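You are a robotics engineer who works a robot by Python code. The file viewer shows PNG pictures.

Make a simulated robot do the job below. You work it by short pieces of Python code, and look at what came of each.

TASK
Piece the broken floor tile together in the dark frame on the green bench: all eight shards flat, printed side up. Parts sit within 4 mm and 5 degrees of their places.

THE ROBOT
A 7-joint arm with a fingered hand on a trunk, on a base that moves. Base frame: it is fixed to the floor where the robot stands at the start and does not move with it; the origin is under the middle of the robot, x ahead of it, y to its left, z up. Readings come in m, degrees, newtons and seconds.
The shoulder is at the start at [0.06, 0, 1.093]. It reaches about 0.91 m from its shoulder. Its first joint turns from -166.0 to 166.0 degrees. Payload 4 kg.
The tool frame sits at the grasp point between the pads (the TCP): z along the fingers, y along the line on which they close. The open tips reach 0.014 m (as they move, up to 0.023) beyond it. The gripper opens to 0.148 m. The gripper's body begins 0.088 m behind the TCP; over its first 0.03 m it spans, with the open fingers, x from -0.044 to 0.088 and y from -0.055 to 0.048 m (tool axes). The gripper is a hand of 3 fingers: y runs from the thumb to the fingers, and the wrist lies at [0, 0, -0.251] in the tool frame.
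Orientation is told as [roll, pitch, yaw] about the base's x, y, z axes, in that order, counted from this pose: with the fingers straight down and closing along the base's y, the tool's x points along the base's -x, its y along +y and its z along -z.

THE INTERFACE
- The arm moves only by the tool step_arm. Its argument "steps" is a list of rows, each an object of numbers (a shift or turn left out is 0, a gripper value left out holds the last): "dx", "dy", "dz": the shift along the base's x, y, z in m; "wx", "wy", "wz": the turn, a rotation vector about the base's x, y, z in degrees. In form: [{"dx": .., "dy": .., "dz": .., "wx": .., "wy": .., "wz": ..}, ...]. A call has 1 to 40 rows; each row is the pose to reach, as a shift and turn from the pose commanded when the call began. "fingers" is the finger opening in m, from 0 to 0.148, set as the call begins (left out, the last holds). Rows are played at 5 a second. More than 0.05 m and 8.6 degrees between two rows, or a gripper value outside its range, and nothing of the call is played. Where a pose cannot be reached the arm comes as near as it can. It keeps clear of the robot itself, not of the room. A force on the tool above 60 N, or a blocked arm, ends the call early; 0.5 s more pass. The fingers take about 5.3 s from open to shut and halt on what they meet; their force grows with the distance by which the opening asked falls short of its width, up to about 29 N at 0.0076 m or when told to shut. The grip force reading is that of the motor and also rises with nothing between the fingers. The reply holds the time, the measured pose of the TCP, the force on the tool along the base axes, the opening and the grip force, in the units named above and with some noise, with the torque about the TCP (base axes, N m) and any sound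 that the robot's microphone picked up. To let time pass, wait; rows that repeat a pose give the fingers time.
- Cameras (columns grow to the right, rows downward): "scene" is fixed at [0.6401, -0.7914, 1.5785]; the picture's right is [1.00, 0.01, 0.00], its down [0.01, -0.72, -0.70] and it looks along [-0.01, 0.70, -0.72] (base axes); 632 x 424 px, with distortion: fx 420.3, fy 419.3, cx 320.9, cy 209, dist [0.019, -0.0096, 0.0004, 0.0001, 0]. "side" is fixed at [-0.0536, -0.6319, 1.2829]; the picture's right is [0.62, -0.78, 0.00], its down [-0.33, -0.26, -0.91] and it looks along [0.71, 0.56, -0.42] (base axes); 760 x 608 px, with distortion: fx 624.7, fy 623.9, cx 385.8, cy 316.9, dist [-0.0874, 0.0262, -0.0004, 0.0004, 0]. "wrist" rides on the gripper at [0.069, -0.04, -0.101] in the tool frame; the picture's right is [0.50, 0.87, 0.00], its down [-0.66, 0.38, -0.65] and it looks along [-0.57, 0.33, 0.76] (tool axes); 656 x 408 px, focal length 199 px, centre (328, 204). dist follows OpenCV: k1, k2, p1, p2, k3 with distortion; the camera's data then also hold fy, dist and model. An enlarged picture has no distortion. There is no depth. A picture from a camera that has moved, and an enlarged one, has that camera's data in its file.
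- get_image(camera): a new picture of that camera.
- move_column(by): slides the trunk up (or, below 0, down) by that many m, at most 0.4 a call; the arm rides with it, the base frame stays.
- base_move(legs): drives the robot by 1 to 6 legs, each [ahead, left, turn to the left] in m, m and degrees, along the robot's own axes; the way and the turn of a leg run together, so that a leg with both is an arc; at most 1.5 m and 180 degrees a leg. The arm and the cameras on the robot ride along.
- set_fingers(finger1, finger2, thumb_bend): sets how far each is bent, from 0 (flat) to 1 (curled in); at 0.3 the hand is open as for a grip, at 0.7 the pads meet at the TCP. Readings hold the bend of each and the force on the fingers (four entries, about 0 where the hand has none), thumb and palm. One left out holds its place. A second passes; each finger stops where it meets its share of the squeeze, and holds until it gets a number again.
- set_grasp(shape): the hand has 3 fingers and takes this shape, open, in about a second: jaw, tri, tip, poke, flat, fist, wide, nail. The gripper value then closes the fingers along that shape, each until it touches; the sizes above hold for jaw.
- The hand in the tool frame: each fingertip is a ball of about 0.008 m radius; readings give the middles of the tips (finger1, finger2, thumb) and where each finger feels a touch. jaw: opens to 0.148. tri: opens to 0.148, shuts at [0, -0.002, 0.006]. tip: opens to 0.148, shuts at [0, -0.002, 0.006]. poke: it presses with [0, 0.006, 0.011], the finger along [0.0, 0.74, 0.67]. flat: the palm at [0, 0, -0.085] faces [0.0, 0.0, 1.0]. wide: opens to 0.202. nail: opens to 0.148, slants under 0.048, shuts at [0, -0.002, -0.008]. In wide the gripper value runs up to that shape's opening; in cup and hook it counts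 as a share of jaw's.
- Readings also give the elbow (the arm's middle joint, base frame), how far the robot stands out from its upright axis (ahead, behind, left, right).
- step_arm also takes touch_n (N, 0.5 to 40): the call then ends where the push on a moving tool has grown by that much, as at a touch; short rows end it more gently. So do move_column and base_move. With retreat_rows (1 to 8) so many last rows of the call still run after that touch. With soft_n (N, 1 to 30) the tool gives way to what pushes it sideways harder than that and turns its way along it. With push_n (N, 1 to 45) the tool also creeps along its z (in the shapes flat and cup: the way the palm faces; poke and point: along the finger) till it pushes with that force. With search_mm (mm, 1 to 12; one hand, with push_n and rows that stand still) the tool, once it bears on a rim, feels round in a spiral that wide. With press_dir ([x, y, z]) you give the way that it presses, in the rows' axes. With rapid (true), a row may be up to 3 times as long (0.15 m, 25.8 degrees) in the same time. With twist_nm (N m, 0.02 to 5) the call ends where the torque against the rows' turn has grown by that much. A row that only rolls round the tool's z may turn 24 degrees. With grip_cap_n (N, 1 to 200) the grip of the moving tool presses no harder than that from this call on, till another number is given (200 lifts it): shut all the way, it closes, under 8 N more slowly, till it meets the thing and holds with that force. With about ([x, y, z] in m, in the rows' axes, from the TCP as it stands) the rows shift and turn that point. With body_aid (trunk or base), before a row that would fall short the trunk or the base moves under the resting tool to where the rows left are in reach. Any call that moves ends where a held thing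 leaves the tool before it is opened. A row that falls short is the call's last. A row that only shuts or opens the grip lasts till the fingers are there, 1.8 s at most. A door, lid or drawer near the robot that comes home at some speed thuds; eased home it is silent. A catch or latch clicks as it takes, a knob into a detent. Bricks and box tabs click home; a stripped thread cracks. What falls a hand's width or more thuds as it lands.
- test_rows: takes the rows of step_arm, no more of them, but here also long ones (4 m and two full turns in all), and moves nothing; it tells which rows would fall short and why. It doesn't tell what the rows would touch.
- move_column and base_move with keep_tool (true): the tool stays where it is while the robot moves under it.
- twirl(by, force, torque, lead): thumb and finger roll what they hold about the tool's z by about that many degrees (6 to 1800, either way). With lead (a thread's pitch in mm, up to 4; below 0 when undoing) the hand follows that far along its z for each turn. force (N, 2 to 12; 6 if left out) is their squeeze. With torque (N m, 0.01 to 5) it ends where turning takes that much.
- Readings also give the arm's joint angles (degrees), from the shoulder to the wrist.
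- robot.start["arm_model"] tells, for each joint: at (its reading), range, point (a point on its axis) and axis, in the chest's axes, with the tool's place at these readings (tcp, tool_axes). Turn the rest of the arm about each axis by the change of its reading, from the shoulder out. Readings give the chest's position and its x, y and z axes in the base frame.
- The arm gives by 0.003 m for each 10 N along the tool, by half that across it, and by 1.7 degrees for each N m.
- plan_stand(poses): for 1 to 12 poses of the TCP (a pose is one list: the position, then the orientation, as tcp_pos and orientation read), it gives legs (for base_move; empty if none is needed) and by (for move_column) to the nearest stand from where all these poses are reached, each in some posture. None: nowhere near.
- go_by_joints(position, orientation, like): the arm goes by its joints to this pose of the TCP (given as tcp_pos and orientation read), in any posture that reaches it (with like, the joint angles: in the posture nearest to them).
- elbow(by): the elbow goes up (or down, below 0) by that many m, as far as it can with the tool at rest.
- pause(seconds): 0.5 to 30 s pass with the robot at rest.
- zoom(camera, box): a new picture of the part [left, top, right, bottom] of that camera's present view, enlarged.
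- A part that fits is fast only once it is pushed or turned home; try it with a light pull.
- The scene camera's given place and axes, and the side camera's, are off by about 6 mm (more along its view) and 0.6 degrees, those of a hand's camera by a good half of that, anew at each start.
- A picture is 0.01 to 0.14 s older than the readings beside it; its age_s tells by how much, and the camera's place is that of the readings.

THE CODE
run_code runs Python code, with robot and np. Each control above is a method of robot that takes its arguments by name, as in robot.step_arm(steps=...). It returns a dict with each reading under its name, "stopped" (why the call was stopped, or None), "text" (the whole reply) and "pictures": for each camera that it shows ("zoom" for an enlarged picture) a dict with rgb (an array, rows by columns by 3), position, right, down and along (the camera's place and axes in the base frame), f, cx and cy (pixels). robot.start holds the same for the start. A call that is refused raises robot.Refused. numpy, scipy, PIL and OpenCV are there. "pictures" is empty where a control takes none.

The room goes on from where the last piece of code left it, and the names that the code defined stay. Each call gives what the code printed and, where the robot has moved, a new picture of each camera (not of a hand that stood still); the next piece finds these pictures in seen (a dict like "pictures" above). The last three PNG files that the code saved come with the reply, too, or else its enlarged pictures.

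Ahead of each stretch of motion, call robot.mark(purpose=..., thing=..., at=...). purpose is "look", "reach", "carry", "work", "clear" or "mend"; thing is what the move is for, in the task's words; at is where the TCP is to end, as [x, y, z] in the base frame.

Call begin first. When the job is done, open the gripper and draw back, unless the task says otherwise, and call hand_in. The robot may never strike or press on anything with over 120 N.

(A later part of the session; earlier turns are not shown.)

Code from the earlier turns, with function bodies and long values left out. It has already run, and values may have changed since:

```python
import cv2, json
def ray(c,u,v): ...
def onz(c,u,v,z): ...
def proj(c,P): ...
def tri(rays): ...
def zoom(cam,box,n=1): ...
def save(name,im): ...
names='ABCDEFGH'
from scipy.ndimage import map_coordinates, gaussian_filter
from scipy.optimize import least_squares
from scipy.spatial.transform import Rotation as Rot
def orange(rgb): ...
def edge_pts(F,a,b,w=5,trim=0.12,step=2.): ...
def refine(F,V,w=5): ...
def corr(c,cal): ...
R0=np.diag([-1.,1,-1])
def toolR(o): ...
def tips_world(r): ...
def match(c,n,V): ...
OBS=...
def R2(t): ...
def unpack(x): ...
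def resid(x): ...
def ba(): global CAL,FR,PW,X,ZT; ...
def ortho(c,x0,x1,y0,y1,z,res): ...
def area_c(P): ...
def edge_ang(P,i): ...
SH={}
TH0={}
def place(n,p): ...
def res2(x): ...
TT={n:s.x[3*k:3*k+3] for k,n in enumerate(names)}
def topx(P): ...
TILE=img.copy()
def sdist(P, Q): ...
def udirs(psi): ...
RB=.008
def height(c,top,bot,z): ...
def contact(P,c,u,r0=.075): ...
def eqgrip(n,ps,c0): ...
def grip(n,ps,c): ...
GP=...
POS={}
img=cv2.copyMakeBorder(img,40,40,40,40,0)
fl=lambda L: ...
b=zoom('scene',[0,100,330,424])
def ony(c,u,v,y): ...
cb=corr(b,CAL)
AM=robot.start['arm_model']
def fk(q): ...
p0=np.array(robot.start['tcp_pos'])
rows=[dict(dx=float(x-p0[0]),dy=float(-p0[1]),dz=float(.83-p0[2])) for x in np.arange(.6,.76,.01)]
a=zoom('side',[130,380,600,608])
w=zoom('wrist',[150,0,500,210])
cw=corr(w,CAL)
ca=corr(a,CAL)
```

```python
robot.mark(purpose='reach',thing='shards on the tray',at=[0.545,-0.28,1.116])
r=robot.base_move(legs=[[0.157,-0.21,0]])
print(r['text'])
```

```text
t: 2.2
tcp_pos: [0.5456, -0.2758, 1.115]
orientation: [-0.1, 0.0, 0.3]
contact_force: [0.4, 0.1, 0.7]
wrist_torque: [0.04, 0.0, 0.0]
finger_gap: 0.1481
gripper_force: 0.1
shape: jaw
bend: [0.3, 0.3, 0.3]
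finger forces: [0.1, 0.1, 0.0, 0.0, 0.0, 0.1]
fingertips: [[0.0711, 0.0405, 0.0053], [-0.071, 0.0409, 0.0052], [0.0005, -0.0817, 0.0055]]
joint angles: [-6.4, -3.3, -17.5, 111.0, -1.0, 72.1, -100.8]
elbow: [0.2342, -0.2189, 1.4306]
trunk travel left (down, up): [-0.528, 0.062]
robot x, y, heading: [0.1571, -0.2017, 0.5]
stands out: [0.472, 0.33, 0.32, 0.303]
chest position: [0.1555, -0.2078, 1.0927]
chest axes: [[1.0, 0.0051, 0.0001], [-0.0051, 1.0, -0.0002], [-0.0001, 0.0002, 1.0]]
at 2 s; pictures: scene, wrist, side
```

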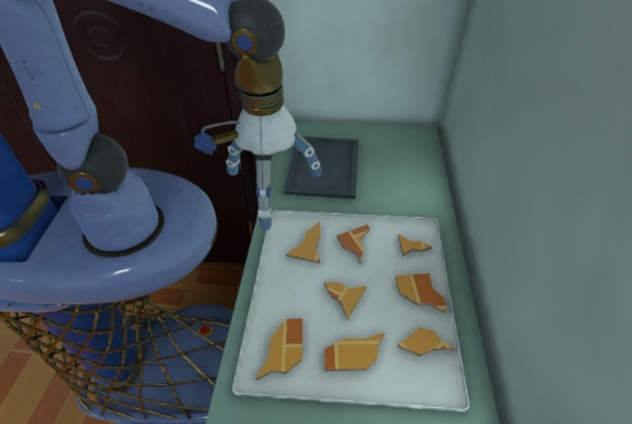

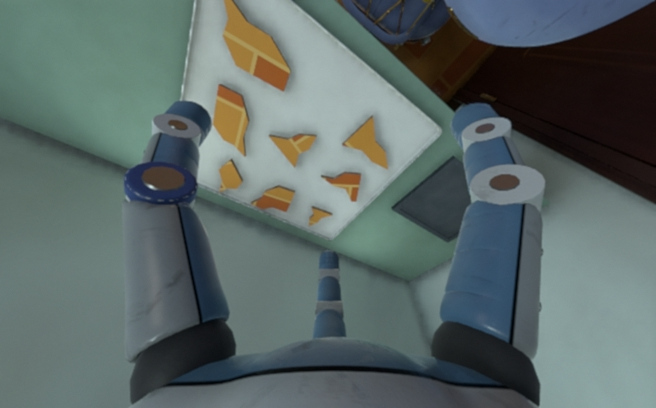

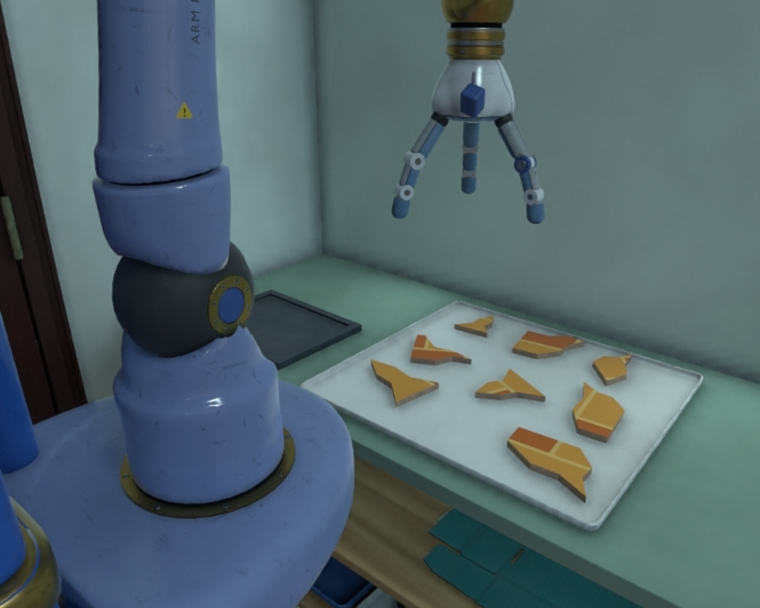

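```python
SIZE=dict(scene=(632,424),side=(760,608),wrist=(656,408))
def full(cam):
    v=dict(robot.get_image(camera=cam)['pictures'][cam]); v['cam']=cam; return v
def zoom_on(cam,P,m=8,n=1,c=None):
    c=c or full(cam); uv=proj(corr(c,CAL),P); lo=np.maximum(uv.min(0)-m,0); hi=np.minimum(uv.max(0)+m,SIZE[cam])
    return zoom(cam,[*lo,*hi],n)
def edges(c,P,w=8,step=4.,side=None):
    # measured points on the printed face's outline; returns edge index and pixel
    F=c.get('F'); 
    if F is None:
        g=c['rgb'].astype(float); F=c['F']=gaussian_filter(g[...,0]-g[...,2],.6)
    V=proj(corr(c,CAL),P); sg=np.sign(area_c(V)[0]); I=[];Q=[]
    oo=np.arange(-w-4,w+4.01,.25)
    for i in range(len(V)):
        a,b=V[i],V[(i+1)%len(V)]; L=np.linalg.norm(b-a); t=(b-a)/L; nn=sg*np.array([t[1],-t[0]])
        ss=np.arange(max(.08*L,5),L-max(.08*L,5),step)
        if not len(ss): continue
        pts=a+ss[:,None,None]*t+oo[None,:,None]*nn
        val=map_coordinates(F,[pts[...,1],pts[...,0]],order=1,cval=np.nan)
        for s,v in zip(ss,val):
            if np.isnan(v).any(): continue
            g=-np.gradient(gaussian_filter(v,2)); k=16+np.argmax(g[16:-16])
            if k in (16,len(g)-17) or v[k-12]<35 or v[k-12]-v[k+8:k+16].min()<.45*v[k-12]: continue
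            gg=np.clip(g[k-10:k+11]-.6*g[k],0,None); I.append(i);Q.append(a+s*t+nn*(gg@oo[k-10:k+11])/gg.sum())
    return np.array(I,int),np.array(Q).reshape(-1,2)
def eres(cc,P,I,Q):
    V=proj(cc,P); a=V[I]; e=np.roll(V,-1,0)[I]-a; d=Q-a
    return (e[:,0]*d[:,1]-e[:,1]*d[:,0])/np.linalg.norm(e,axis=1)
def add_static(n,cam='wrist'):
    c=zoom_on(cam,PW[n]); V=proj(corr(c,CAL),PW[n]); V1=refine(orange(c['rgb']),V,10); V2=refine(orange(c['rgb']),V1,3)
    print(n,np.round((V2-V).mean(0),1),np.round((V2-V).std(0),1),round(c['f']/198.7,1)); return (c,n,V2,2.)
new=[add_static(n) for n in 'ABDG']
OBS+=new; ba()
LAST=r
def rel(p,o,p0,o0):
    d=np.array(p)-p0; w=Rot.from_matrix(toolR(o)@toolR(o0).T).as_rotvec(degrees=True)
    return dict(zip(['dx','dy','dz','wx','wy','wz'],[float(v) for v in (*d,*w)]))
for n in names:
    print(n,[round(float(np.linalg.norm(np.array(p[:3])+[0,0,.251+.05]-[.2155,-.2075,1.0927])),3) for p in POS[n]])
```

```text
A [1.4 2.3] [0.4 0.5] 5.8
B [2.7 2.5] [0.5 0.5] 9.1
D [4.6 4. ] [0.4 0.5] 8.2
G [3.6 2.8] [0.6 0.9] 4.6
{'scene': array([ 0.0008, -0.004 ,  0.0052,  0.0058, -0.0098, -0.0148]), 'side': array([-0.0037, -0.003 ,  0.0013,  0.0009,  0.005 ,  0.0032]), 'wrist': array([-0.0029,  0.0024,  0.0028, -0.0004,  0.0026, -0.0075])} 
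zt 0.8137318170935169 fr [ 0.6218  0.1549 -0.0625  0.1616  0.2212  0.0153  0.8119] 
sd [0.0008 0.0009 0.0014 0.0013 0.0003 0.0005 0.0002 0.0008 0.0008 0.0013]
[('scene', 'A', 0.2), ('side', 'A', 0.2), ('scene', 'B', 0.3), ('side', 'B', 0.2), ('scene', 'C', 0.1), ('side', 'C', 0.1), ('scene', 'D', 0.1), ('side', 'D', 0.1), ('scene', 'E', 0.1), ('side', 'E', 0.1), ('scene', 'F', 0.2), ('side', 'F', 0.1), ('scene', 'G', 0.1), ('side', 'G', 0.1), ('scene', 'H', 0.1), ('side', 'H', 0.1), ('wrist', 'F', 0.3), ('wrist', 'A', 0.4), ('scene', 'fo', 0.4), ('scene', 'fi', 0.4), ('side', 'fo', 0.5), ('side', 'fi', 0.8), ('wrist', 'fi', 1.2), ('scene', 'tips0', 1.4), ('side', 'tips0', 2.3), ('wrist', 'A', 0.3), ('wrist', 'B', 0.2), ('wrist', 'D', 0.3), ('wrist', 'G', 0.5)]
A [0.378, 0.612]
B [0.482, 0.478]
C [0.617, 0.501]
D [0.485, 0.582]
E [0.621, 0.527]
F [0.404, 0.606]
G [0.529, 0.551]
H [0.645, 0.477]
at 2 s; pictures: 071_zoom.png, 073_zoom.png, 075_zoom.png
```

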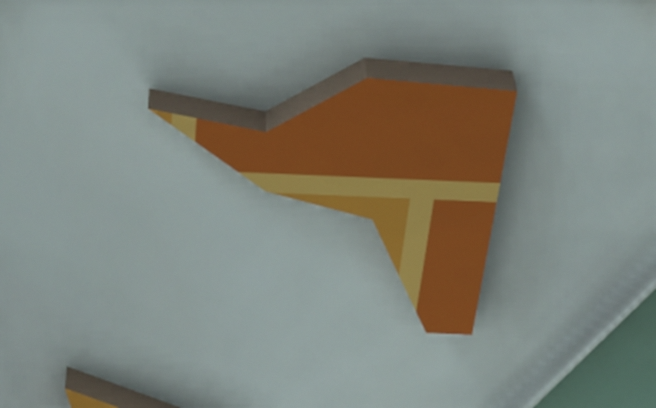

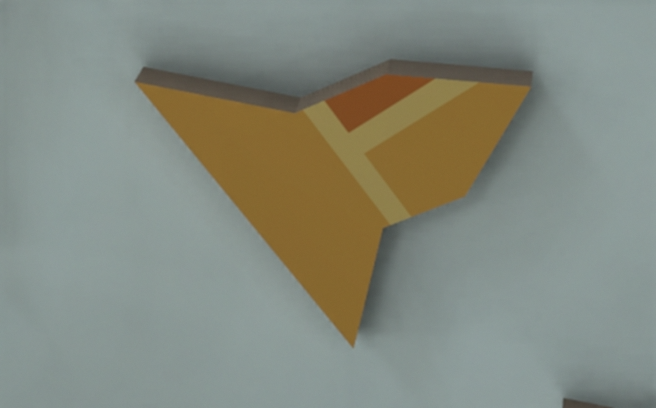

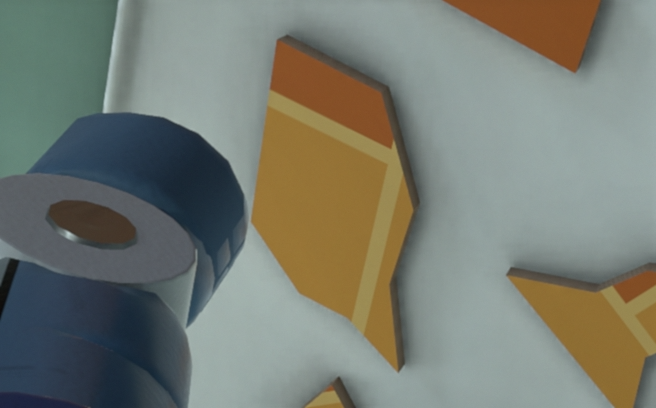

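```python
OBS=OBS[:-4]; ba()
def camT(c):
    A=np.array([c['right'],c['down'],c['along']]).T; U,_,Vt=np.linalg.svd(A); return np.array(c['position']),U@Vt
def pnp_obs(obs):
    f=lambda p:np.concatenate([(proj(corr(c,{'wrist':p}),PW[k])-uv).ravel()/s for c,k,uv,s in obs])
    s=least_squares(f,CAL['wrist'],x_scale=.001); return s.x
HE=[]
for ob in ([o for o in OBS if o[0]['cam']=='wrist'],new):
    p=pnp_obs(ob); HE.append((camT(ob[0][0]),camT(corr(ob[0][0],{'wrist':p})))); print(p)
CMD=np.array([.5456,-.2755,1.1155,0,0,.3])
LOG=[]
def show(r):
    print({k:r.get(k) for k in ('t','stopped','tcp_pos','orientation','contact_force','wrist_torque','finger_gap','gripper_force','bend','finger forces','fingertips','joint angles','chest position')})
    ex=[l for l in r['text'].split('\n') if l.split(':')[0] not in robot.start]
    if ex: print(ex)
def play(poses,**kw):
    global CMD,LAST
    rows=[rel(p[:3],p[3:],CMD[:3],CMD[3:]) for p in poses]
    r=robot.step_arm(steps=rows,**kw); LAST=r
    if r['stopped']:
        o=np.array(r['orientation']); o[2]+=360*np.round((poses[-1][5]-o[2])/360); CMD=np.r_[r['tcp_pos'],o]
    else: CMD=np.array(poses[-1],float)
    LOG.append((CMD.copy(),{k:v for k,v in r.items() if k!='pictures'})); print('CMD',CMD); show(r); return r
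def path(wps,v=.04,wv=8.,blend=.03):
    W=np.array([CMD]+[np.array(p,float) for p in wps]); sc=np.array([1,1,1,*[v/wv]*3])
    d=np.diff(W*sc,axis=0); L=np.maximum(np.linalg.norm(d[:,:3],axis=1),np.linalg.norm(d[:,3:],axis=1))
    pts=[W[0]]
    for i in range(1,len(W)-1):
        a=W[i]+(W[i-1]-W[i])*min(.5,blend/L[i-1]); b=W[i]+(W[i+1]-W[i])*min(.5,blend/L[i])
        pts+=[(1-t)**2*a+2*t*(1-t)*W[i]+t*t*b for t in np.linspace(0,1,8)]
    W=np.array(pts+[W[-1]]); d=np.diff(W*sc,axis=0); s=np.r_[0,np.cumsum(np.maximum(np.linalg.norm(d[:,:3],axis=1),np.linalg.norm(d[:,3:],axis=1)))]
    for N in range(2,41):
        k=np.arange(N); sp=np.minimum(1,np.minimum(k+.7,N-k-.5)/3.5)
        if sp.sum()*v>=s[-1]: break
    u=np.cumsum(sp)/sp.sum()*s[-1]
    return [np.array([np.interp(x,s,W[:,j]) for j in range(6)]) for x in u]
def mark(p,t,at): robot.mark(purpose=p,thing=t,at=[round(float(v),4) for v in at[:3]])
pk=np.array(POS['F'][0]); mark('reach','first corner shard',pk+[0,0,0,0,0,0])
pk[2]=.862
r=play(path([pk+[0,0,.05,0,0,0],pk]),fingers=.088)
```

```text
{'scene': array([-0.0009, -0.0029,  0.0016,  0.0055, -0.0073, -0.0115]), 'side': array([-0.0062, -0.0024, -0.0017,  0.0008,  0.009 ,  0.0049]), 'wrist': array([-0.0022,  0.0023,  0.003 , -0.0003, -0.0015, -0.0048])} 
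zt 0.8126960567669457 fr [ 0.6236  0.1545 -0.0667  0.1621  0.2218  0.0153  0.8109] 
sd [0.0018 0.0018 0.0022 0.0029 0.0009 0.0013 0.0002 0.0018 0.0016 0.0015]
[('scene', 'A', 0.2), ('side', 'A', 0.1), ('scene', 'B', 0.3), ('side', 'B', 0.2), ('scene', 'C', 0.1), ('side', 'C', 0.1), ('scene', 'D', 0.1), ('side', 'D', 0.1), ('scene', 'E', 0.1), ('side', 'E', 0.1), ('scene', 'F', 0.2), ('side', 'F', 0.1), ('scene', 'G', 0.1), ('side', 'G', 0.1), ('scene', 'H', 0.1), ('side', 'H', 0.1), ('wrist', 'F', 0.3), ('wrist', 'A', 0.4), ('scene', 'fo', 0.3), ('scene', 'fi', 0.4), ('side', 'fo', 0.5), ('side', 'fi', 0.8), ('wrist', 'fi', 1.1), ('scene', 'tips0', 1.8), ('side', 'tips0', 2.3)]
[-0.0029  0.0036  0.0032  0.0022 -0.0004 -0.0036]
[-0.004   0.0023  0.0014  0.0007  0.0002 -0.0037]
CMD [  0.5579  -0.4185   0.862    0.       0.     -14.2777]
{'t': 4.8, 'stopped': None, 'tcp_pos': [0.5588, -0.417, 0.8629], 'orientation': [0.0, 0.1, -14.1], 'contact_force': [-0.4, -0.4, -0.1], 'wrist_torque': [-0.01, -0.01, -0.03], 'finger_gap': 0.0897, 'gripper_force': 0.0, 'bend': [0.46, 0.46, 0.46], 'finger forces': [0.1, 0.1, 0.1, 0.1, 0.0, 0.0], 'fingertips': [[0.045, 0.0265, 0.0067], [-0.0447, 0.0257, 0.0058], [0.0003, -0.0529, 0.0048]], 'joint angles': [15.8, 31.2, -19.2, 117.7, 17.9, 34.0, -123.1], 'chest position': [0.1554, -0.2077, 1.0927]}
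["joints allow a turn about the tool's z of: [340.0, -120.0]"]
at 5 s; pictures: scene, wrist, side
```

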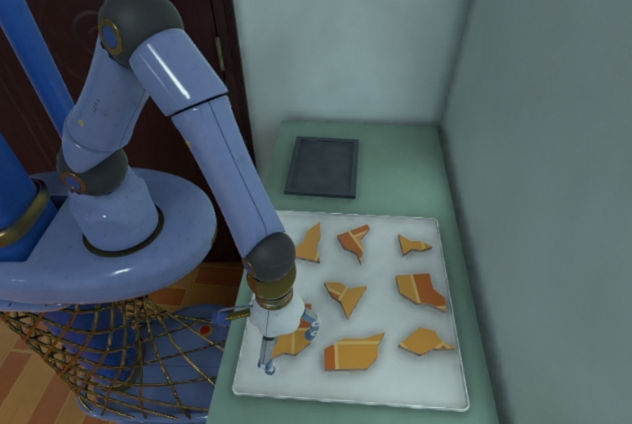

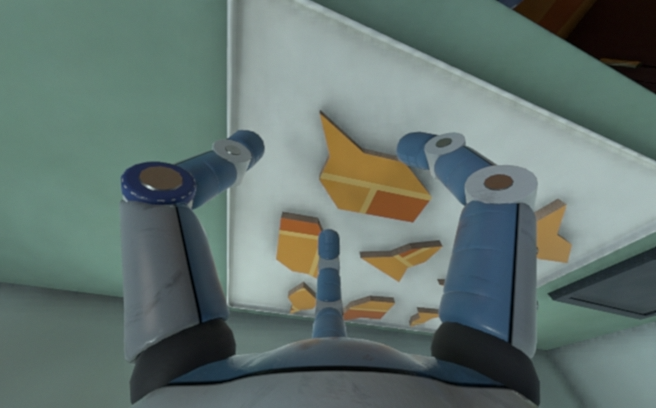

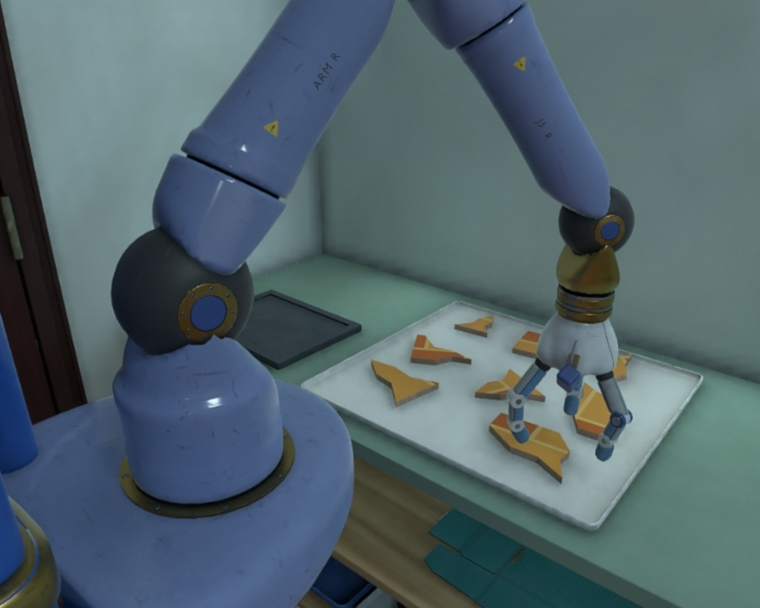

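```python
a=zoom('side',[450,340,660,520]); b=zoom('scene',[220,270,400,400]); w=zoom('wrist',[200,90,490,280])
def overlay(c,polys,gain=1.4):
    im=np.clip(c['rgb']*gain,0,255).astype(np.uint8).copy()
    for P in polys: cv2.polylines(im,[np.round(proj(corr(c,CAL),P)*16).astype(np.int32)],True,(255,0,255),1,cv2.LINE_AA,4)
    return im
for k,c in enumerate((a,b,w)): save(f's{k+1}.png',overlay(c,[PW[n] for n in names]))
```

```text
at 5 s; pictures: s1.png, s2.png, s3.png
```

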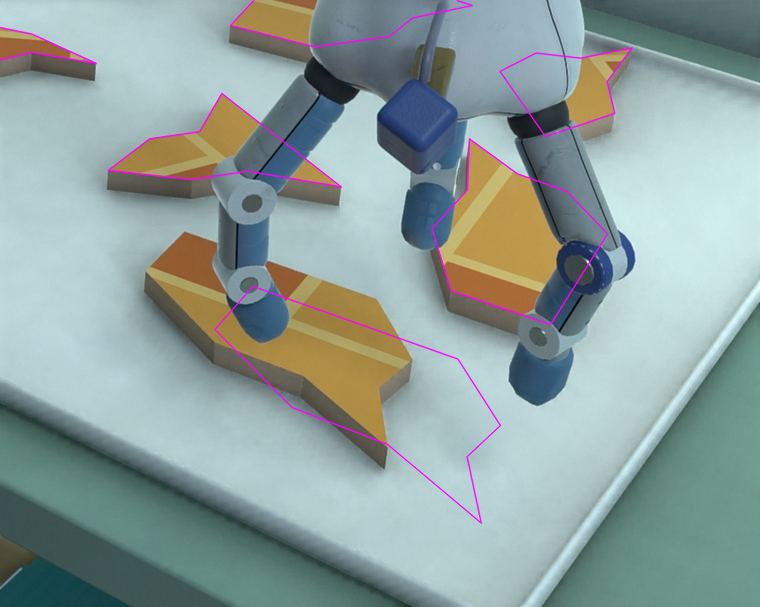

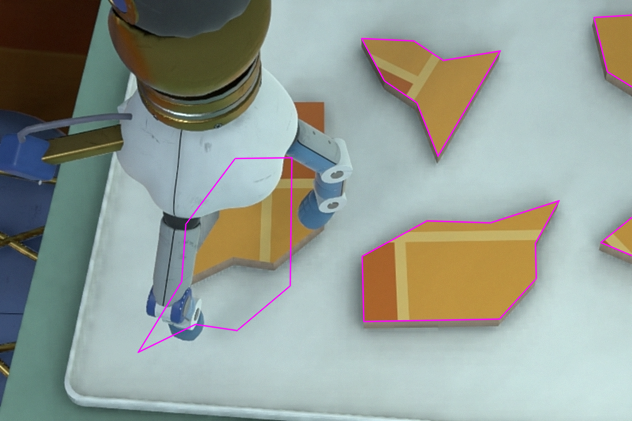

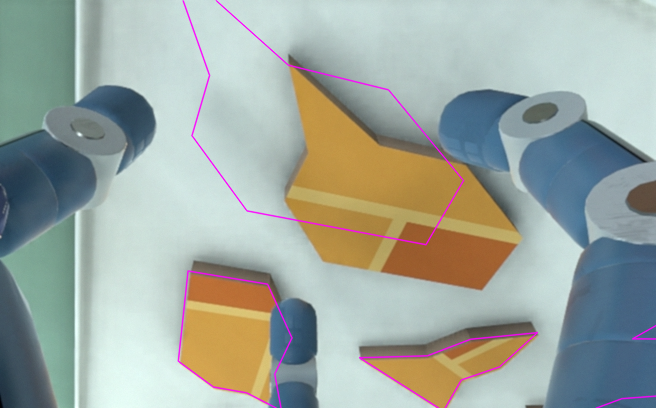

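```python
ST={n:np.r_[area_c(PW[n][:,:2])[1],ZT,0,0,TH0[n]] for n in names}   # x y z rx ry yaw of the printed face
def srot(p): return Rot.from_rotvec([p[3],p[4],0]).as_matrix()@Rot.from_rotvec([0,0,p[5]]).as_matrix()
def poly(n,p=None):
    p=ST[n] if p is None else p
    return np.c_[SH[n],np.zeros(len(SH[n]))]@srot(p).T+p[:3]
def fit(n,cams,p0=None,free=(0,1,5),ws=(16,8,4,3),quiet=False):
    p=np.array(ST[n] if p0 is None else p0,float); free=list(free)
    for w in ws:
        D=[(corr(c,CAL),*edges(c,poly(n,p),w)) for c in cams]
        def f(x):
            q=p.copy();q[free]=x; P=poly(n,q); return np.concatenate([eres(cc,P,I,Q) for cc,I,Q in D if len(I)])
        s=least_squares(f,p[free],x_scale=.001,loss='cauchy',f_scale=w/5); p[free]=s.x
    if not quiet: print(n,'pos',np.round(p[:3]*1e3,2),'ang',np.round(np.degrees(p[3:]),2),'n',[len(d[1]) for d in D],'med',round(float(np.median(np.abs(s.fun))),2),'edges',sorted(set(np.concatenate([d[1] for d in D]).tolist())))
    return p
ca=corr(a,CAL); d=onz(ca,185,232,ZT)-PW['F'][1]; ST['F'][:2]+=d[:2]
ST['F']=fit('F',[zoom_on('side',poly('F')),zoom_on('scene',poly('F'))])
print(ST['F'][:2]-area_c(PW['F'][:,:2])[1],np.degrees(ST['F'][5]-TH0['F']))
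def wrist_pose(cs,ns,ws=(20,10,5,3)):
    for w in ws:
        D=[(c,poly(n),*edges(c,poly(n),w)) for c in cs for n in ns]
        f=lambda p:np.concatenate([eres(corr(c,{'wrist':p}),P,I,Q) for c,P,I,Q in D if len(I)])
        s=least_squares(f,CAL['wrist'],x_scale=.001,loss='cauchy',f_scale=w/5); CAL['wrist']=s.x
    print('wrist',s.x*1e3,[len(d[2]) for d in D],np.median(np.abs(s.fun)))
    return camT(cs[0]),camT(corr(cs[0],CAL))
CAL={k:v.copy() for k,v in CAL.items()}
w2=zoom_on('wrist',poly('F'))
HE.append(wrist_pose([w,w2],'FGD'))
a=zoom('side',[490,360,640,480]); 
save('s1.png',cv2.resize(a['rgb'],None,fx=2,fy=2,interpolation=cv2.INTER_CUBIC)*1.5); save('s2.png',overlay(w,[poly(n) for n in 'FGD']))
print(proj(corr(a,CAL),tips_world(r))*2, a['f']*2*.008/np.linalg.norm(tips_world(r)-a['position'],axis=1))
```

```text
F pos [ 579.77 -365.11  812.7 ] ang [0.   0.   2.37] n [321, 96] med 0.14 edges [0, 1, 2, 3, 4, 5, 6, 7]
[0.0183 0.0409] -0.3536398583867739
wrist [-2.8791  1.6705  3.0057  2.8722 -1.0523 -1.9454] [160, 58, 82, 249, 32, 0] 0.22541444759384538
[[ 308.1347  723.2402]
 [ 780.579   466.1187]
 [1107.7444  888.0736]] [64.6751 59.8836 65.235 ]
at 5 s; pictures: s1.png, s2.png
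```

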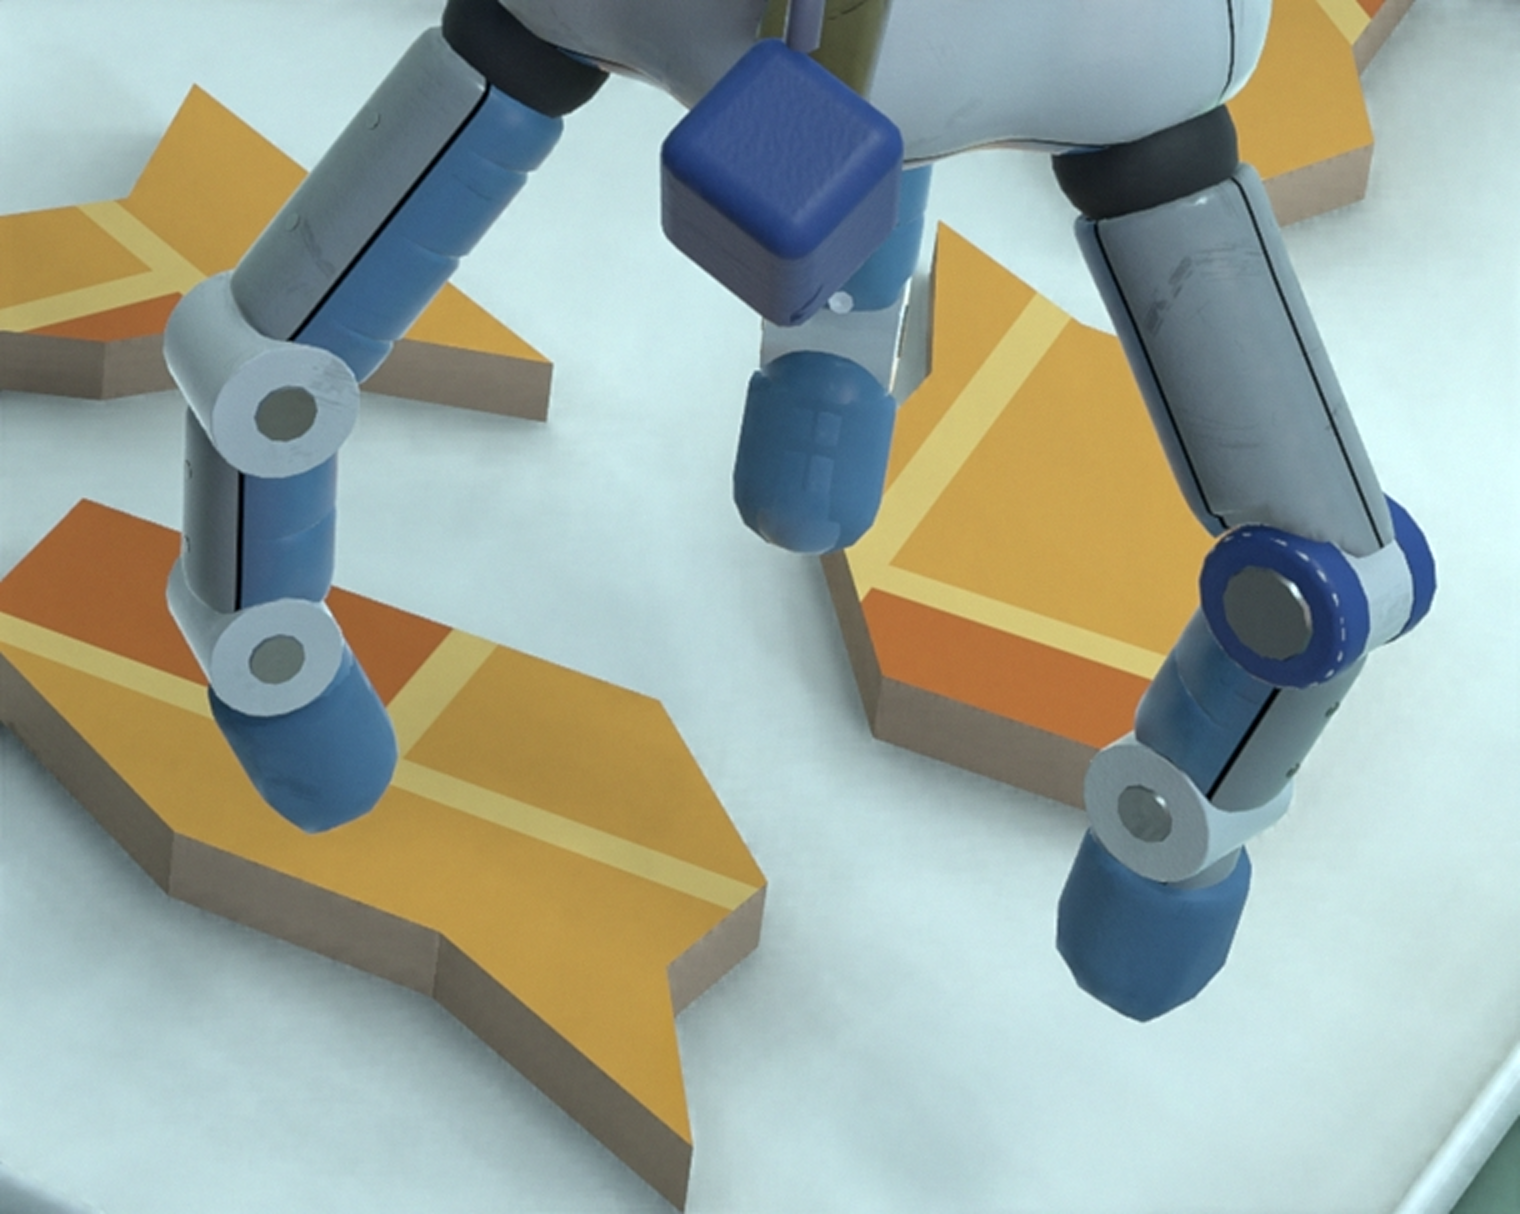

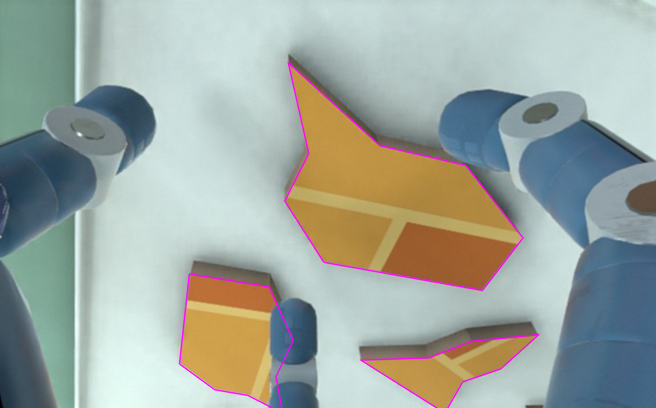

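```python
TW=tips_world(r)+[.0039,-.0019,-.0012]
def ball(c,P,R):
    cc=corr(c,CAL); d=P-cc['position']; D=np.linalg.norm(d); d/=D; e1=np.cross(d,[0,0,1]);e1/=np.linalg.norm(e1);e2=np.cross(d,e1)
    t=np.linspace(0,2*np.pi,40)[:,None]; return P+R/np.sqrt(1-(R/D)**2)*(np.cos(t)*e1+np.sin(t)*e2)
cube=np.array([[i,j,k] for i in(-1,1) for j in(-1,1) for k in(-1,1)])
TZ={}
for j,cam in enumerate(('wrist','side','scene')):
    ims=[]
    for k in range(3):
        c=zoom_on(cam,TW[k]+cube*.012,2); TZ[cam,k]=c; ims.append(overlay(c,[ball(c,TW[k],.008)]))
        print(cam,k,proj(corr(c,CAL),TW[k]))
    save(f's{j+1}.png',np.hstack(ims))
```

```text
wrist 0 [[302.1858 205.9277]]
wrist 1 [[320.2702 204.4581]]
wrist 2 [[342.4401 203.1894]]
side 0 [[380.762 304.197]]
side 1 [[373.5872 296.6358]]
side 2 [[383.5506 298.9226]]
scene 0 [[318.7073 206.9083]]
scene 1 [[317.523  214.2564]]
scene 2 [[318.4622 207.735 ]]
at 5 s; pictures: s1.png, s3.png
```

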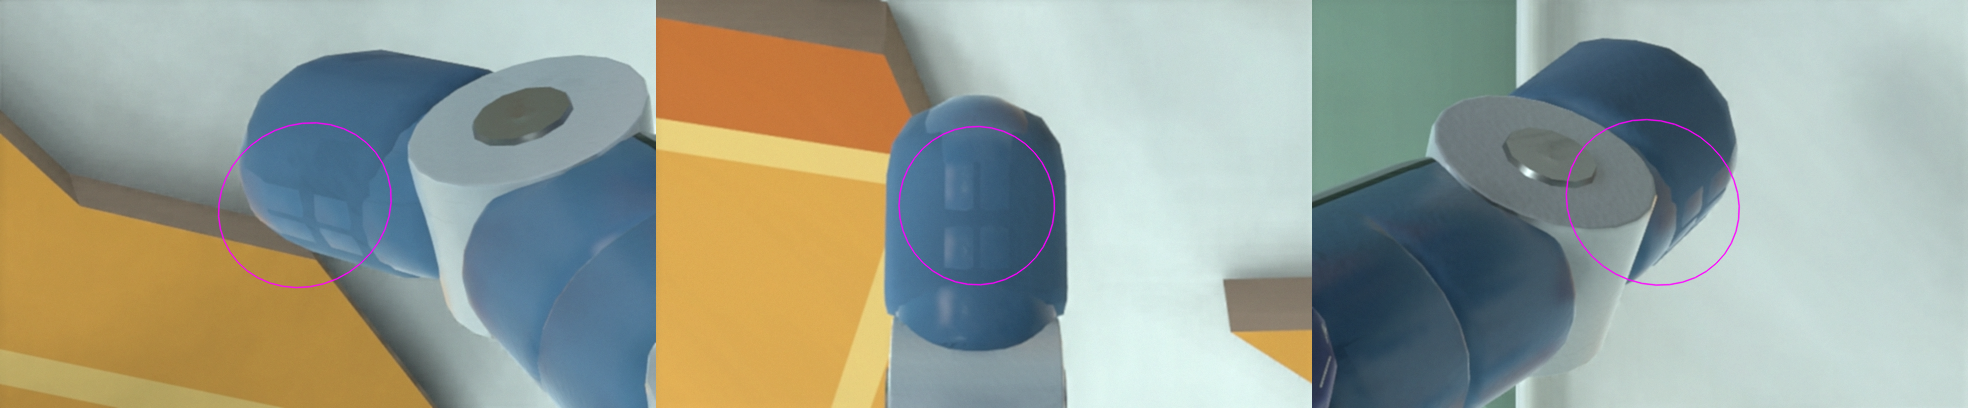

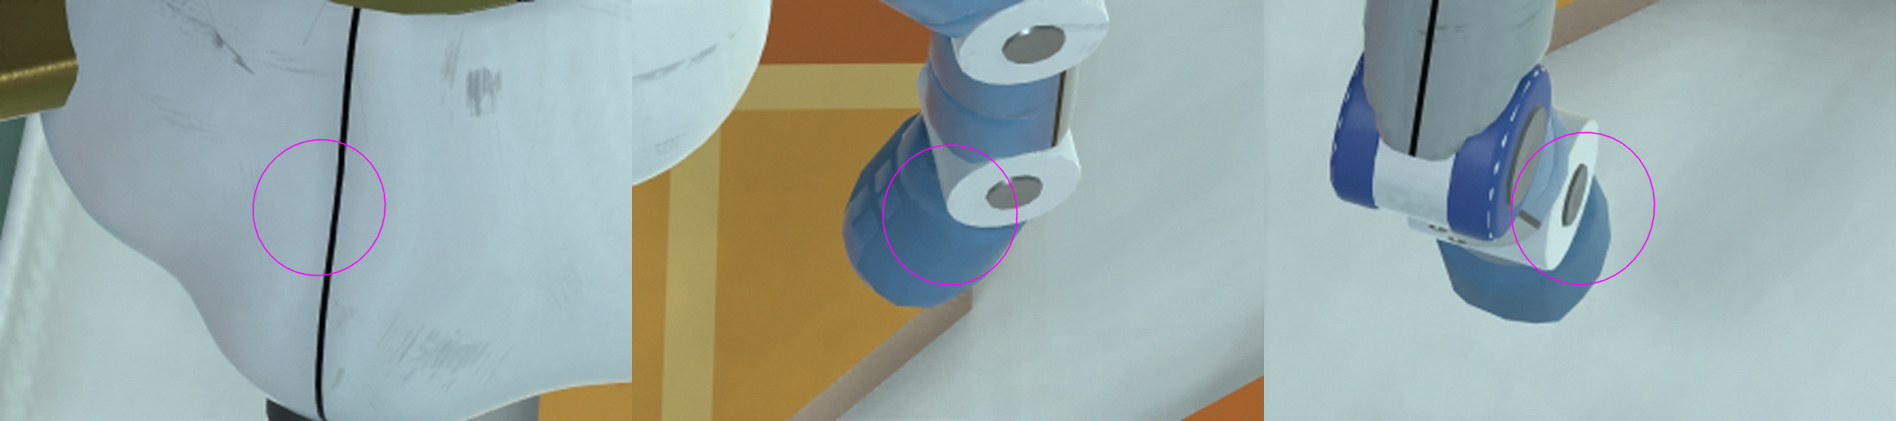

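```python
ca=corr(a,CAL); T_={k:corr(v,CAL) for k,v in TZ.items()}
h=lambda u,v:((u+.5)/2-.5,(v+.5)/2-.5)
Rr=toolR(r['orientation']); pr=np.array(r['tcp_pos'])
def tt(rays):
    P,e=tri(rays); return (P-pr)@Rr*1e3,np.round(np.array(e)*1e3,2)
print('tip1',tt([ray(T_['wrist',0],325,143),ray(ca,*h(322,757))]))
print('tip2',tt([ray(T_['wrist',1],321,172),ray(ca,*h(806,482)),ray(T_['scene',1],289,233)]))
print('tip3',tt([ray(T_['wrist',2],330,135),ray(ca,*h(1142,935)),ray(T_['scene',2],261,243)]))
obs=[(T_['wrist',0],0,1,(522,115)),(ca,0,1,h(276,659)),(T_['wrist',2],2,-1,(238,154)),(ca,2,-1,h(1142,814)),(T_['scene',1],1,-1,(382,192)),(T_['scene',2],2,1,(314,182))]
def f(x):
    out=[]
    for c,k,sg,uv in obs:
        u=udirs(x[3])[k]; P=np.r_[x[:2]+x[4]*u+sg*(x[6] if k==2 else x[5])*np.array([-u[1],u[0]]),x[2]]; o,d=ray(c,*uv); out.append(np.cross(P-o,d)*1e3)
    return np.concatenate(out)
s=least_squares(f,[*pr,np.radians(-14.2),.06,.01,.01],x_scale=.001); print(s.x,np.degrees(s.x[3]),(s.x[:3]-pr)*1e3,(s.x[:3]-CMD[:3])*1e3,np.abs(s.fun).max())
HAND0=s.x
```

```text
tip1 (array([46.5865, 23.0064,  8.6991]), array([0.16, 0.16]))
tip2 (array([-46.0214,  22.6349,   7.8296]), array([0.59, 0.64, 0.61]))
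tip3 (array([  1.0901, -57.9147,   8.2133]), array([0.77, 0.5 , 0.61]))
[ 0.5585 -0.4156  0.876  -0.2526  0.0609  0.0133  0.0077] -14.475364782460312 [-0.3326  1.3574 13.0996] [ 0.5382  2.8399 13.9996] 0.7650276020058633
at 5 s; pictures: none, as the robot has not moved
```

```python
print(tt([ray(obs[0][0],*obs[0][3]),ray(obs[1][0],*obs[1][3])]),tt([ray(obs[2][0],*obs[2][3]),ray(obs[3][0],*obs[3][3])]))
for kk in (1,1.1,1.2):
    s=least_squares(lambda x:f(np.r_[x,x[5]*kk]),[*pr,np.radians(-14.2),.06,.01],x_scale=.001); print(s.x,np.degrees(s.x[3]),(s.x[:3]-pr)*1e3,np.round(s.fun,1))
b=zoom('side',[500,250,650,400]); save('s1.png',overlay(b,[np.array([pr+[-.0013,-.0037,z] for z in (0,.3)])]))
```

```text
(array([ 59.4859,  21.5483, -11.8284]), array([0.47, 0.47])) (array([  9.0142, -60.0602, -13.448 ]), array([0.05, 0.05]))
[ 0.558  -0.4169  0.876  -0.2484  0.0606  0.0099] -14.232527988580536 [-0.8251  0.102  13.0841] [-0.2  1.2  0.8 -0.7  1.8  0.2  0.1 -1.7  0.7  0.2 -1.4 -0.3 -2.3 -1.2 -0.6  2.2  1.4  0.3]
[ 0.5579 -0.4171  0.8757 -0.2475  0.0606  0.009 ] -14.18321648365942 [-0.8654 -0.1006 12.8027] [-0.2  1.6  1.  -0.7  1.9  0.1  0.1 -1.9  0.8  0.3 -1.7 -0.2 -2.7 -1.5 -0.7  2.5  1.5  0.4]
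[ 0.5579 -0.4173  0.8754 -0.2468  0.0605  0.0083] -14.138739061516603 [-0.8877 -0.2686 12.4913] [-0.3  1.9  1.3 -0.8  2.   0.1  0.1 -2.   0.8  0.4 -1.9 -0.1 -3.1 -1.8 -0.9  2.7  1.6  0.4]
at 5 s; pictures: s1.png
```

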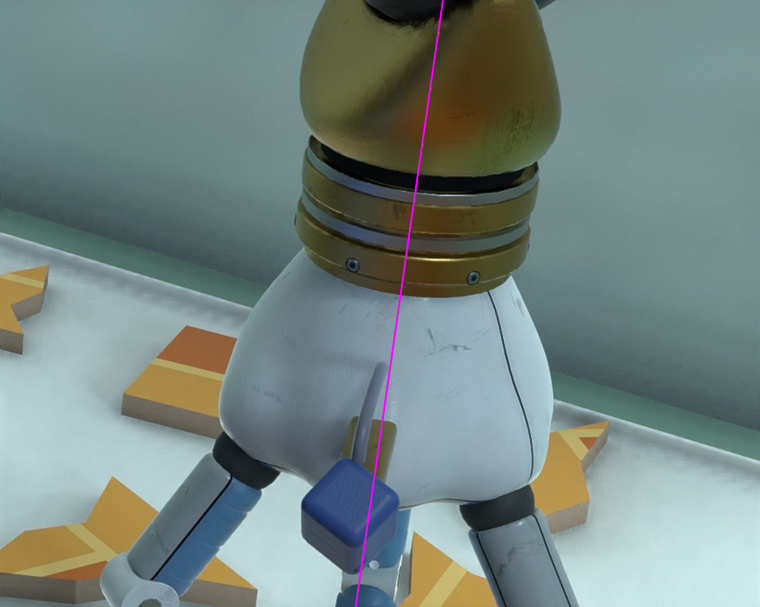

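```python
pV=pr+[-.0011,-.0039,-.0024]; RV=toolR([0,0,-14.35])
cp,cR=camT(corr(w,CAL)); C2T=(cR.T@(pV-cp),cR.T@RV)
def tool_from_cam(c):
    cp,cR=camT(corr(c,CAL)); p=cp+cR@C2T[0]; o=Rot.from_matrix(cR@C2T[1]@R0.T).as_euler('xyz',degrees=True); o[2]+=360*np.round((CMD[5]-o[2])/360)
    return np.r_[p,o]
TV=tool_from_cam(w); OFF=TV-CMD; print(OFF)
def pickpose(n,h=.001,tipz=.0058):
    g=GP[n]; return np.r_[ST[n][:2]+R2(ST[n][5])@g['c'],ST[n][2]+h+tipz,0,0,g['psi']+np.degrees(ST[n][5])]
def clear(p,rad):
    Q=p[:2]+np.array(rad).reshape(-1,1)*udirs(np.radians(p[5]))
    print({m:np.round((sdist(poly(m)[:,:2],Q)[0]-RB)*1e3,1) for m in names if sdist(poly(m)[:,:2],Q)[0].min()<.03})
pk=pickpose('F'); clear(pk,.052); tg=pk-OFF
mark('reach','first corner shard',tg)
r=play(path([tg+[0,0,.028,0,0,0],tg],v=.02,blend=.012))
def look_tray(n,others=''):
    global TV,OFF
    c=full('wrist'); z=zoom_on('wrist',poly(n),c=c); cs=[z]
    if others: cs.append(zoom_on('wrist',np.vstack([poly(m) for m in others]),c=c))
    wrist_pose(cs,n+others); TV=tool_from_cam(z); OFF=TV-CMD; print('TV',TV,'OFF',OFF*[1e3,1e3,1e3,1,1,1]); return z
z=look_tray('F','GD'); print((TV-pk)*[1e3,1e3,1e3,1,1,1])
save('s1.png',overlay(z,[poly('F')])); save('s2.png',overlay(zoom_on('side',poly('F'),20),[poly('F')]))
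```

```text
[-0.0002 -0.0024 -0.0015 -0.      0.     -0.0723]
{'F': array([5.7, 5.7, 5.7])}
CMD [  0.5764  -0.3752   0.821    0.       0.     -14.5589]
{'t': 6.6, 'stopped': None, 'tcp_pos': [0.5763, -0.3753, 0.8207], 'orientation': [0.1, 0.2, -14.5], 'contact_force': [0.1, -0.2, 0.1], 'wrist_torque': [0.02, -0.03, 0.0], 'finger_gap': 0.0897, 'gripper_force': 0.1, 'bend': [0.46, 0.46, 0.46], 'finger forces': [0.0, 0.1, 0.1, 0.0, 0.0, 0.0], 'fingertips': [[0.045, 0.0265, 0.0067], [-0.0447, 0.0257, 0.0058], [0.0003, -0.0529, 0.0048]], 'joint angles': [10.8, 36.5, -17.2, 118.7, 22.1, 28.1, -119.6], 'chest position': [0.1555, -0.2076, 1.0925]}
["joints allow a turn about the tool's z of: [330.0, -130.0]"]
wrist [-13.3127 -10.8485   4.8126 -44.8854  40.6239 -17.5425] [125, 3, 0, 59, 105, 82] 0.4320018278209465
TV [  0.5744  -0.3831   0.8152   2.4568  -1.8079 -12.6464] OFF [-1.9496 -7.9193 -5.8203  2.4568 -1.8079  1.9125]
[-1.7203 -5.5017 -4.3203  2.4568 -1.8079  1.9849]
at 7 s; pictures: scene, wrist, side, s1.png, s2.png
```

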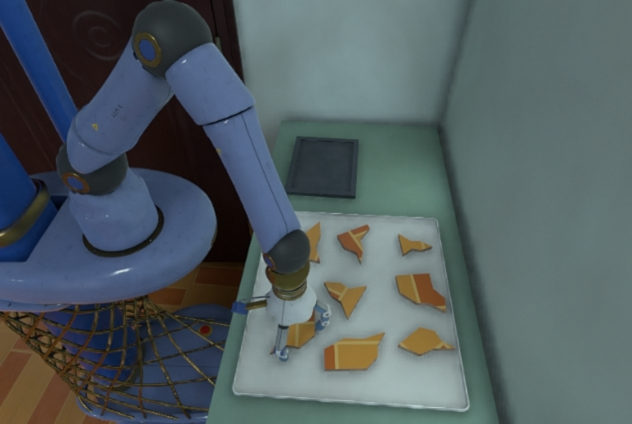

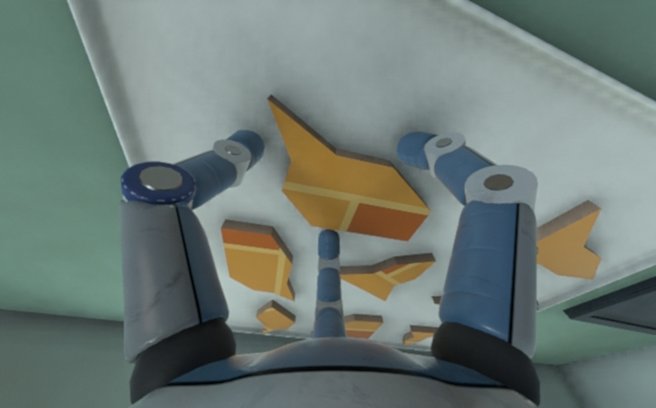

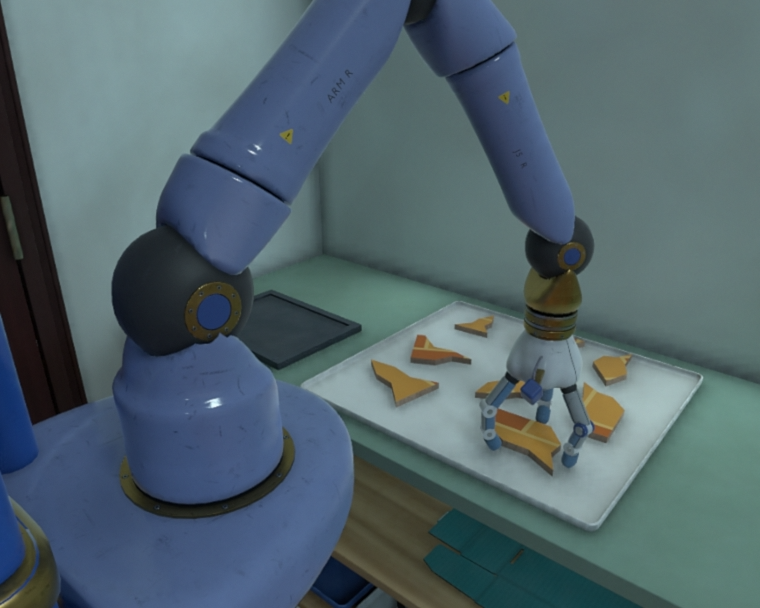

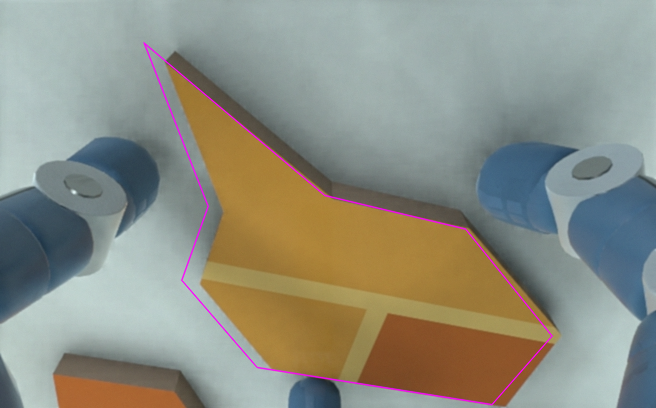

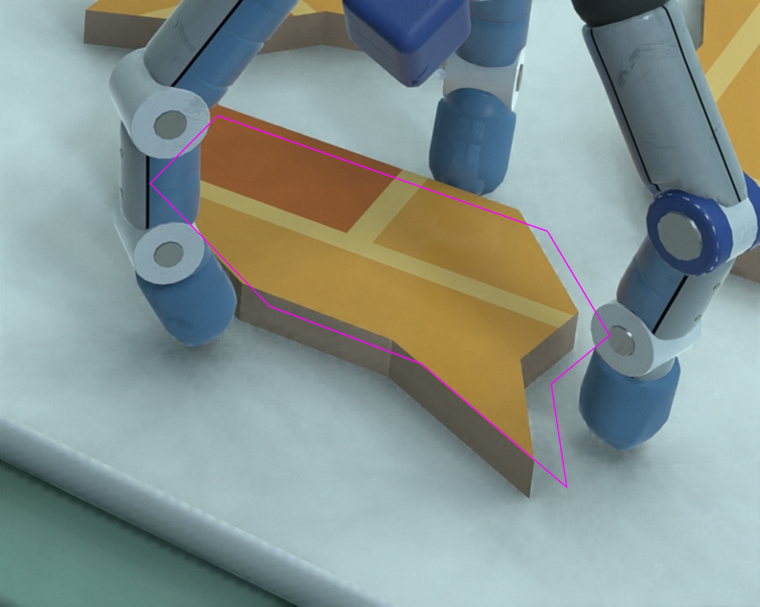

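```python
WNOM=np.array([-2.9,1.7,3.0,2.9,-1.05,-1.95])*1e-3; CAL['wrist']=WNOM.copy()
old=ST['F'].copy(); ST['F'][:2]+=[.003,.007]
ST['F']=fit('F',[zoom_on('side',poly('F')),zoom_on('scene',poly('F'))]); print((ST['F']-old)*1e3)
z=look_tray('F','GD'); pk=pickpose('F'); print((TV-pk)*[1e3,1e3,1e3,1,1,1]); clear(TV,.052)
import time; time.sleep(1)
p=fit('F',[zoom_on('side',poly('F')),zoom_on('scene',poly('F'))])
save('s1.png',overlay(z,[poly('F')]))
```

```text
F pos [ 583.73 -356.29  812.7 ] ang [0.   0.   2.34] n [293, 83] med 0.1 edges [1, 2, 3, 4, 5, 6, 7]
[ 3.9616  8.8218  0.      0.      0.     -0.5038]
wrist [-3.725  -0.38    3.4785  1.1194 -0.6172 -4.5996] [265, 41, 0, 125, 150, 135] 0.11577387793649202
TV [  0.5758  -0.3781   0.8194   0.0273  -0.1372 -14.7005] OFF [-0.6087 -2.979  -1.6216  0.0273 -0.1372 -0.1415]
[-4.3347 -9.385  -0.1216  0.0273 -0.1372 -0.0403]
{'F': array([ 5.8,  1. , 11.8])}
F pos [ 583.72 -356.37  812.7 ] ang [0.   0.   2.31] n [293, 84] med 0.11 edges [1, 2, 3, 4, 5, 6, 7]
at 7 s; pictures: s1.png
```

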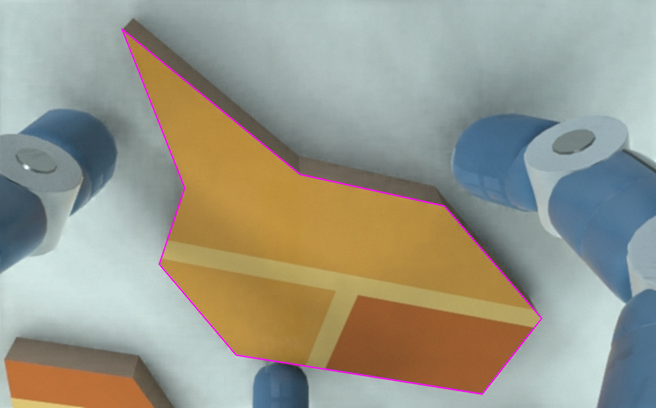

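```python
K=np.array([1e3,1e3,1e3,1,1,1])
tg=CMD.copy(); tg[:2]+=(pk-TV)[:2]
mark('reach','first corner shard',tg)
r=play(path([tg],v=.02))
p=fit('F',[zoom_on('side',poly('F')),zoom_on('scene',poly('F'))])
z=look_tray('F','GD'); print((TV-pk)*K)
if np.linalg.norm(p[:2]-ST['F'][:2])<.001 and np.abs(TV-pk)[:3].max()<.0015:
    r=play([CMD]*5,fingers=.066,grip_cap_n=12)
    p=fit('F',[zoom_on('side',poly('F')),zoom_on('scene',poly('F'))],free=range(6))
    save('s1.png',overlay(zoom_on('wrist',poly('F'),20),[poly('F')])); save('s2.png',overlay(zoom_on('side',poly('F'),20),[poly('F')]))
```

```text
CMD [  0.5807  -0.3658   0.821    0.       0.     -14.5589]
{'t': 7.5, 'stopped': None, 'tcp_pos': [0.5809, -0.3646, 0.8208], 'orientation': [0.1, 0.2, -14.5], 'contact_force': [0.2, 0.7, -0.7], 'wrist_torque': [0.0, -0.02, 0.01], 'finger_gap': 0.0897, 'gripper_force': 0.1, 'bend': [0.46, 0.46, 0.46], 'finger forces': [0.1, 0.1, 0.0, 0.0, 0.0, 0.0], 'fingertips': [[0.045, 0.0265, 0.0067], [-0.0447, 0.0257, 0.0058], [0.0003, -0.0529, 0.0048]], 'joint angles': [9.3, 36.6, -17.1, 118.7, 22.1, 28.0, -118.1], 'chest position': [0.1554, -0.2076, 1.0925]}
["joints allow a turn about the tool's z of: [330.0, -130.0]"]
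F pos [ 583.71 -356.37  812.7 ] ang [0.   0.   2.32] n [309, 91] med 0.13 edges [0, 1, 2, 3, 4, 5, 6, 7]
wrist [-2.8337  0.1144  2.6079  2.035   0.9622 -5.3738] [265, 45, 0, 121, 152, 126] 0.1242179189951612
TV [  0.5802  -0.3689   0.8187   0.0019  -0.171  -14.7037] OFF [-0.5187 -3.1295 -2.3074  0.0019 -0.171  -0.1447]
[ 0.09   -0.1506 -0.8074  0.0019 -0.171  -0.0435]
CMD [  0.5807  -0.3658   0.821    0.       0.     -14.5589]
{'t': 9.3, 'stopped': None, 'tcp_pos': [0.5809, -0.3648, 0.8208], 'orientation': [0.2, 0.2, -14.5], 'contact_force': [0.7, -0.8, 0.4], 'wrist_torque': [0.02, 0.02, 0.01], 'finger_gap': 0.0709, 'gripper_force': 12.0, 'bend': [0.52, 0.51, 0.5], 'finger forces': [9.1, 9.1, 0.0, 0.0, 9.2, 0.1], 'fingertips': [[0.0371, 0.0209, 0.0046], [-0.0367, 0.0208, 0.0051], [0.0001, -0.0443, 0.0055]], 'joint angles': [9.4, 36.6, -17.1, 118.6, 22.1, 28.1, -118.1], 'chest position': [0.1554, -0.2077, 1.0925]}
['mean force: [0.21, -0.16, 0.17]', 'touch: [[0.0314, 0.0184, 0.0072], [-0.0323, 0.0201, 0.0069], [0.0009, -0.0386, 0.007]]', "joints allow a turn about the tool's z of: [330.0, -130.0]"]
F pos [ 583.6  -355.96  812.71] ang [-0.05 -0.05  2.19] n [227, 87] med 0.08 edges [1, 2, 3, 4, 5, 6]
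at 9 s; pictures: scene, wrist, side, s1.png, s2.png
```

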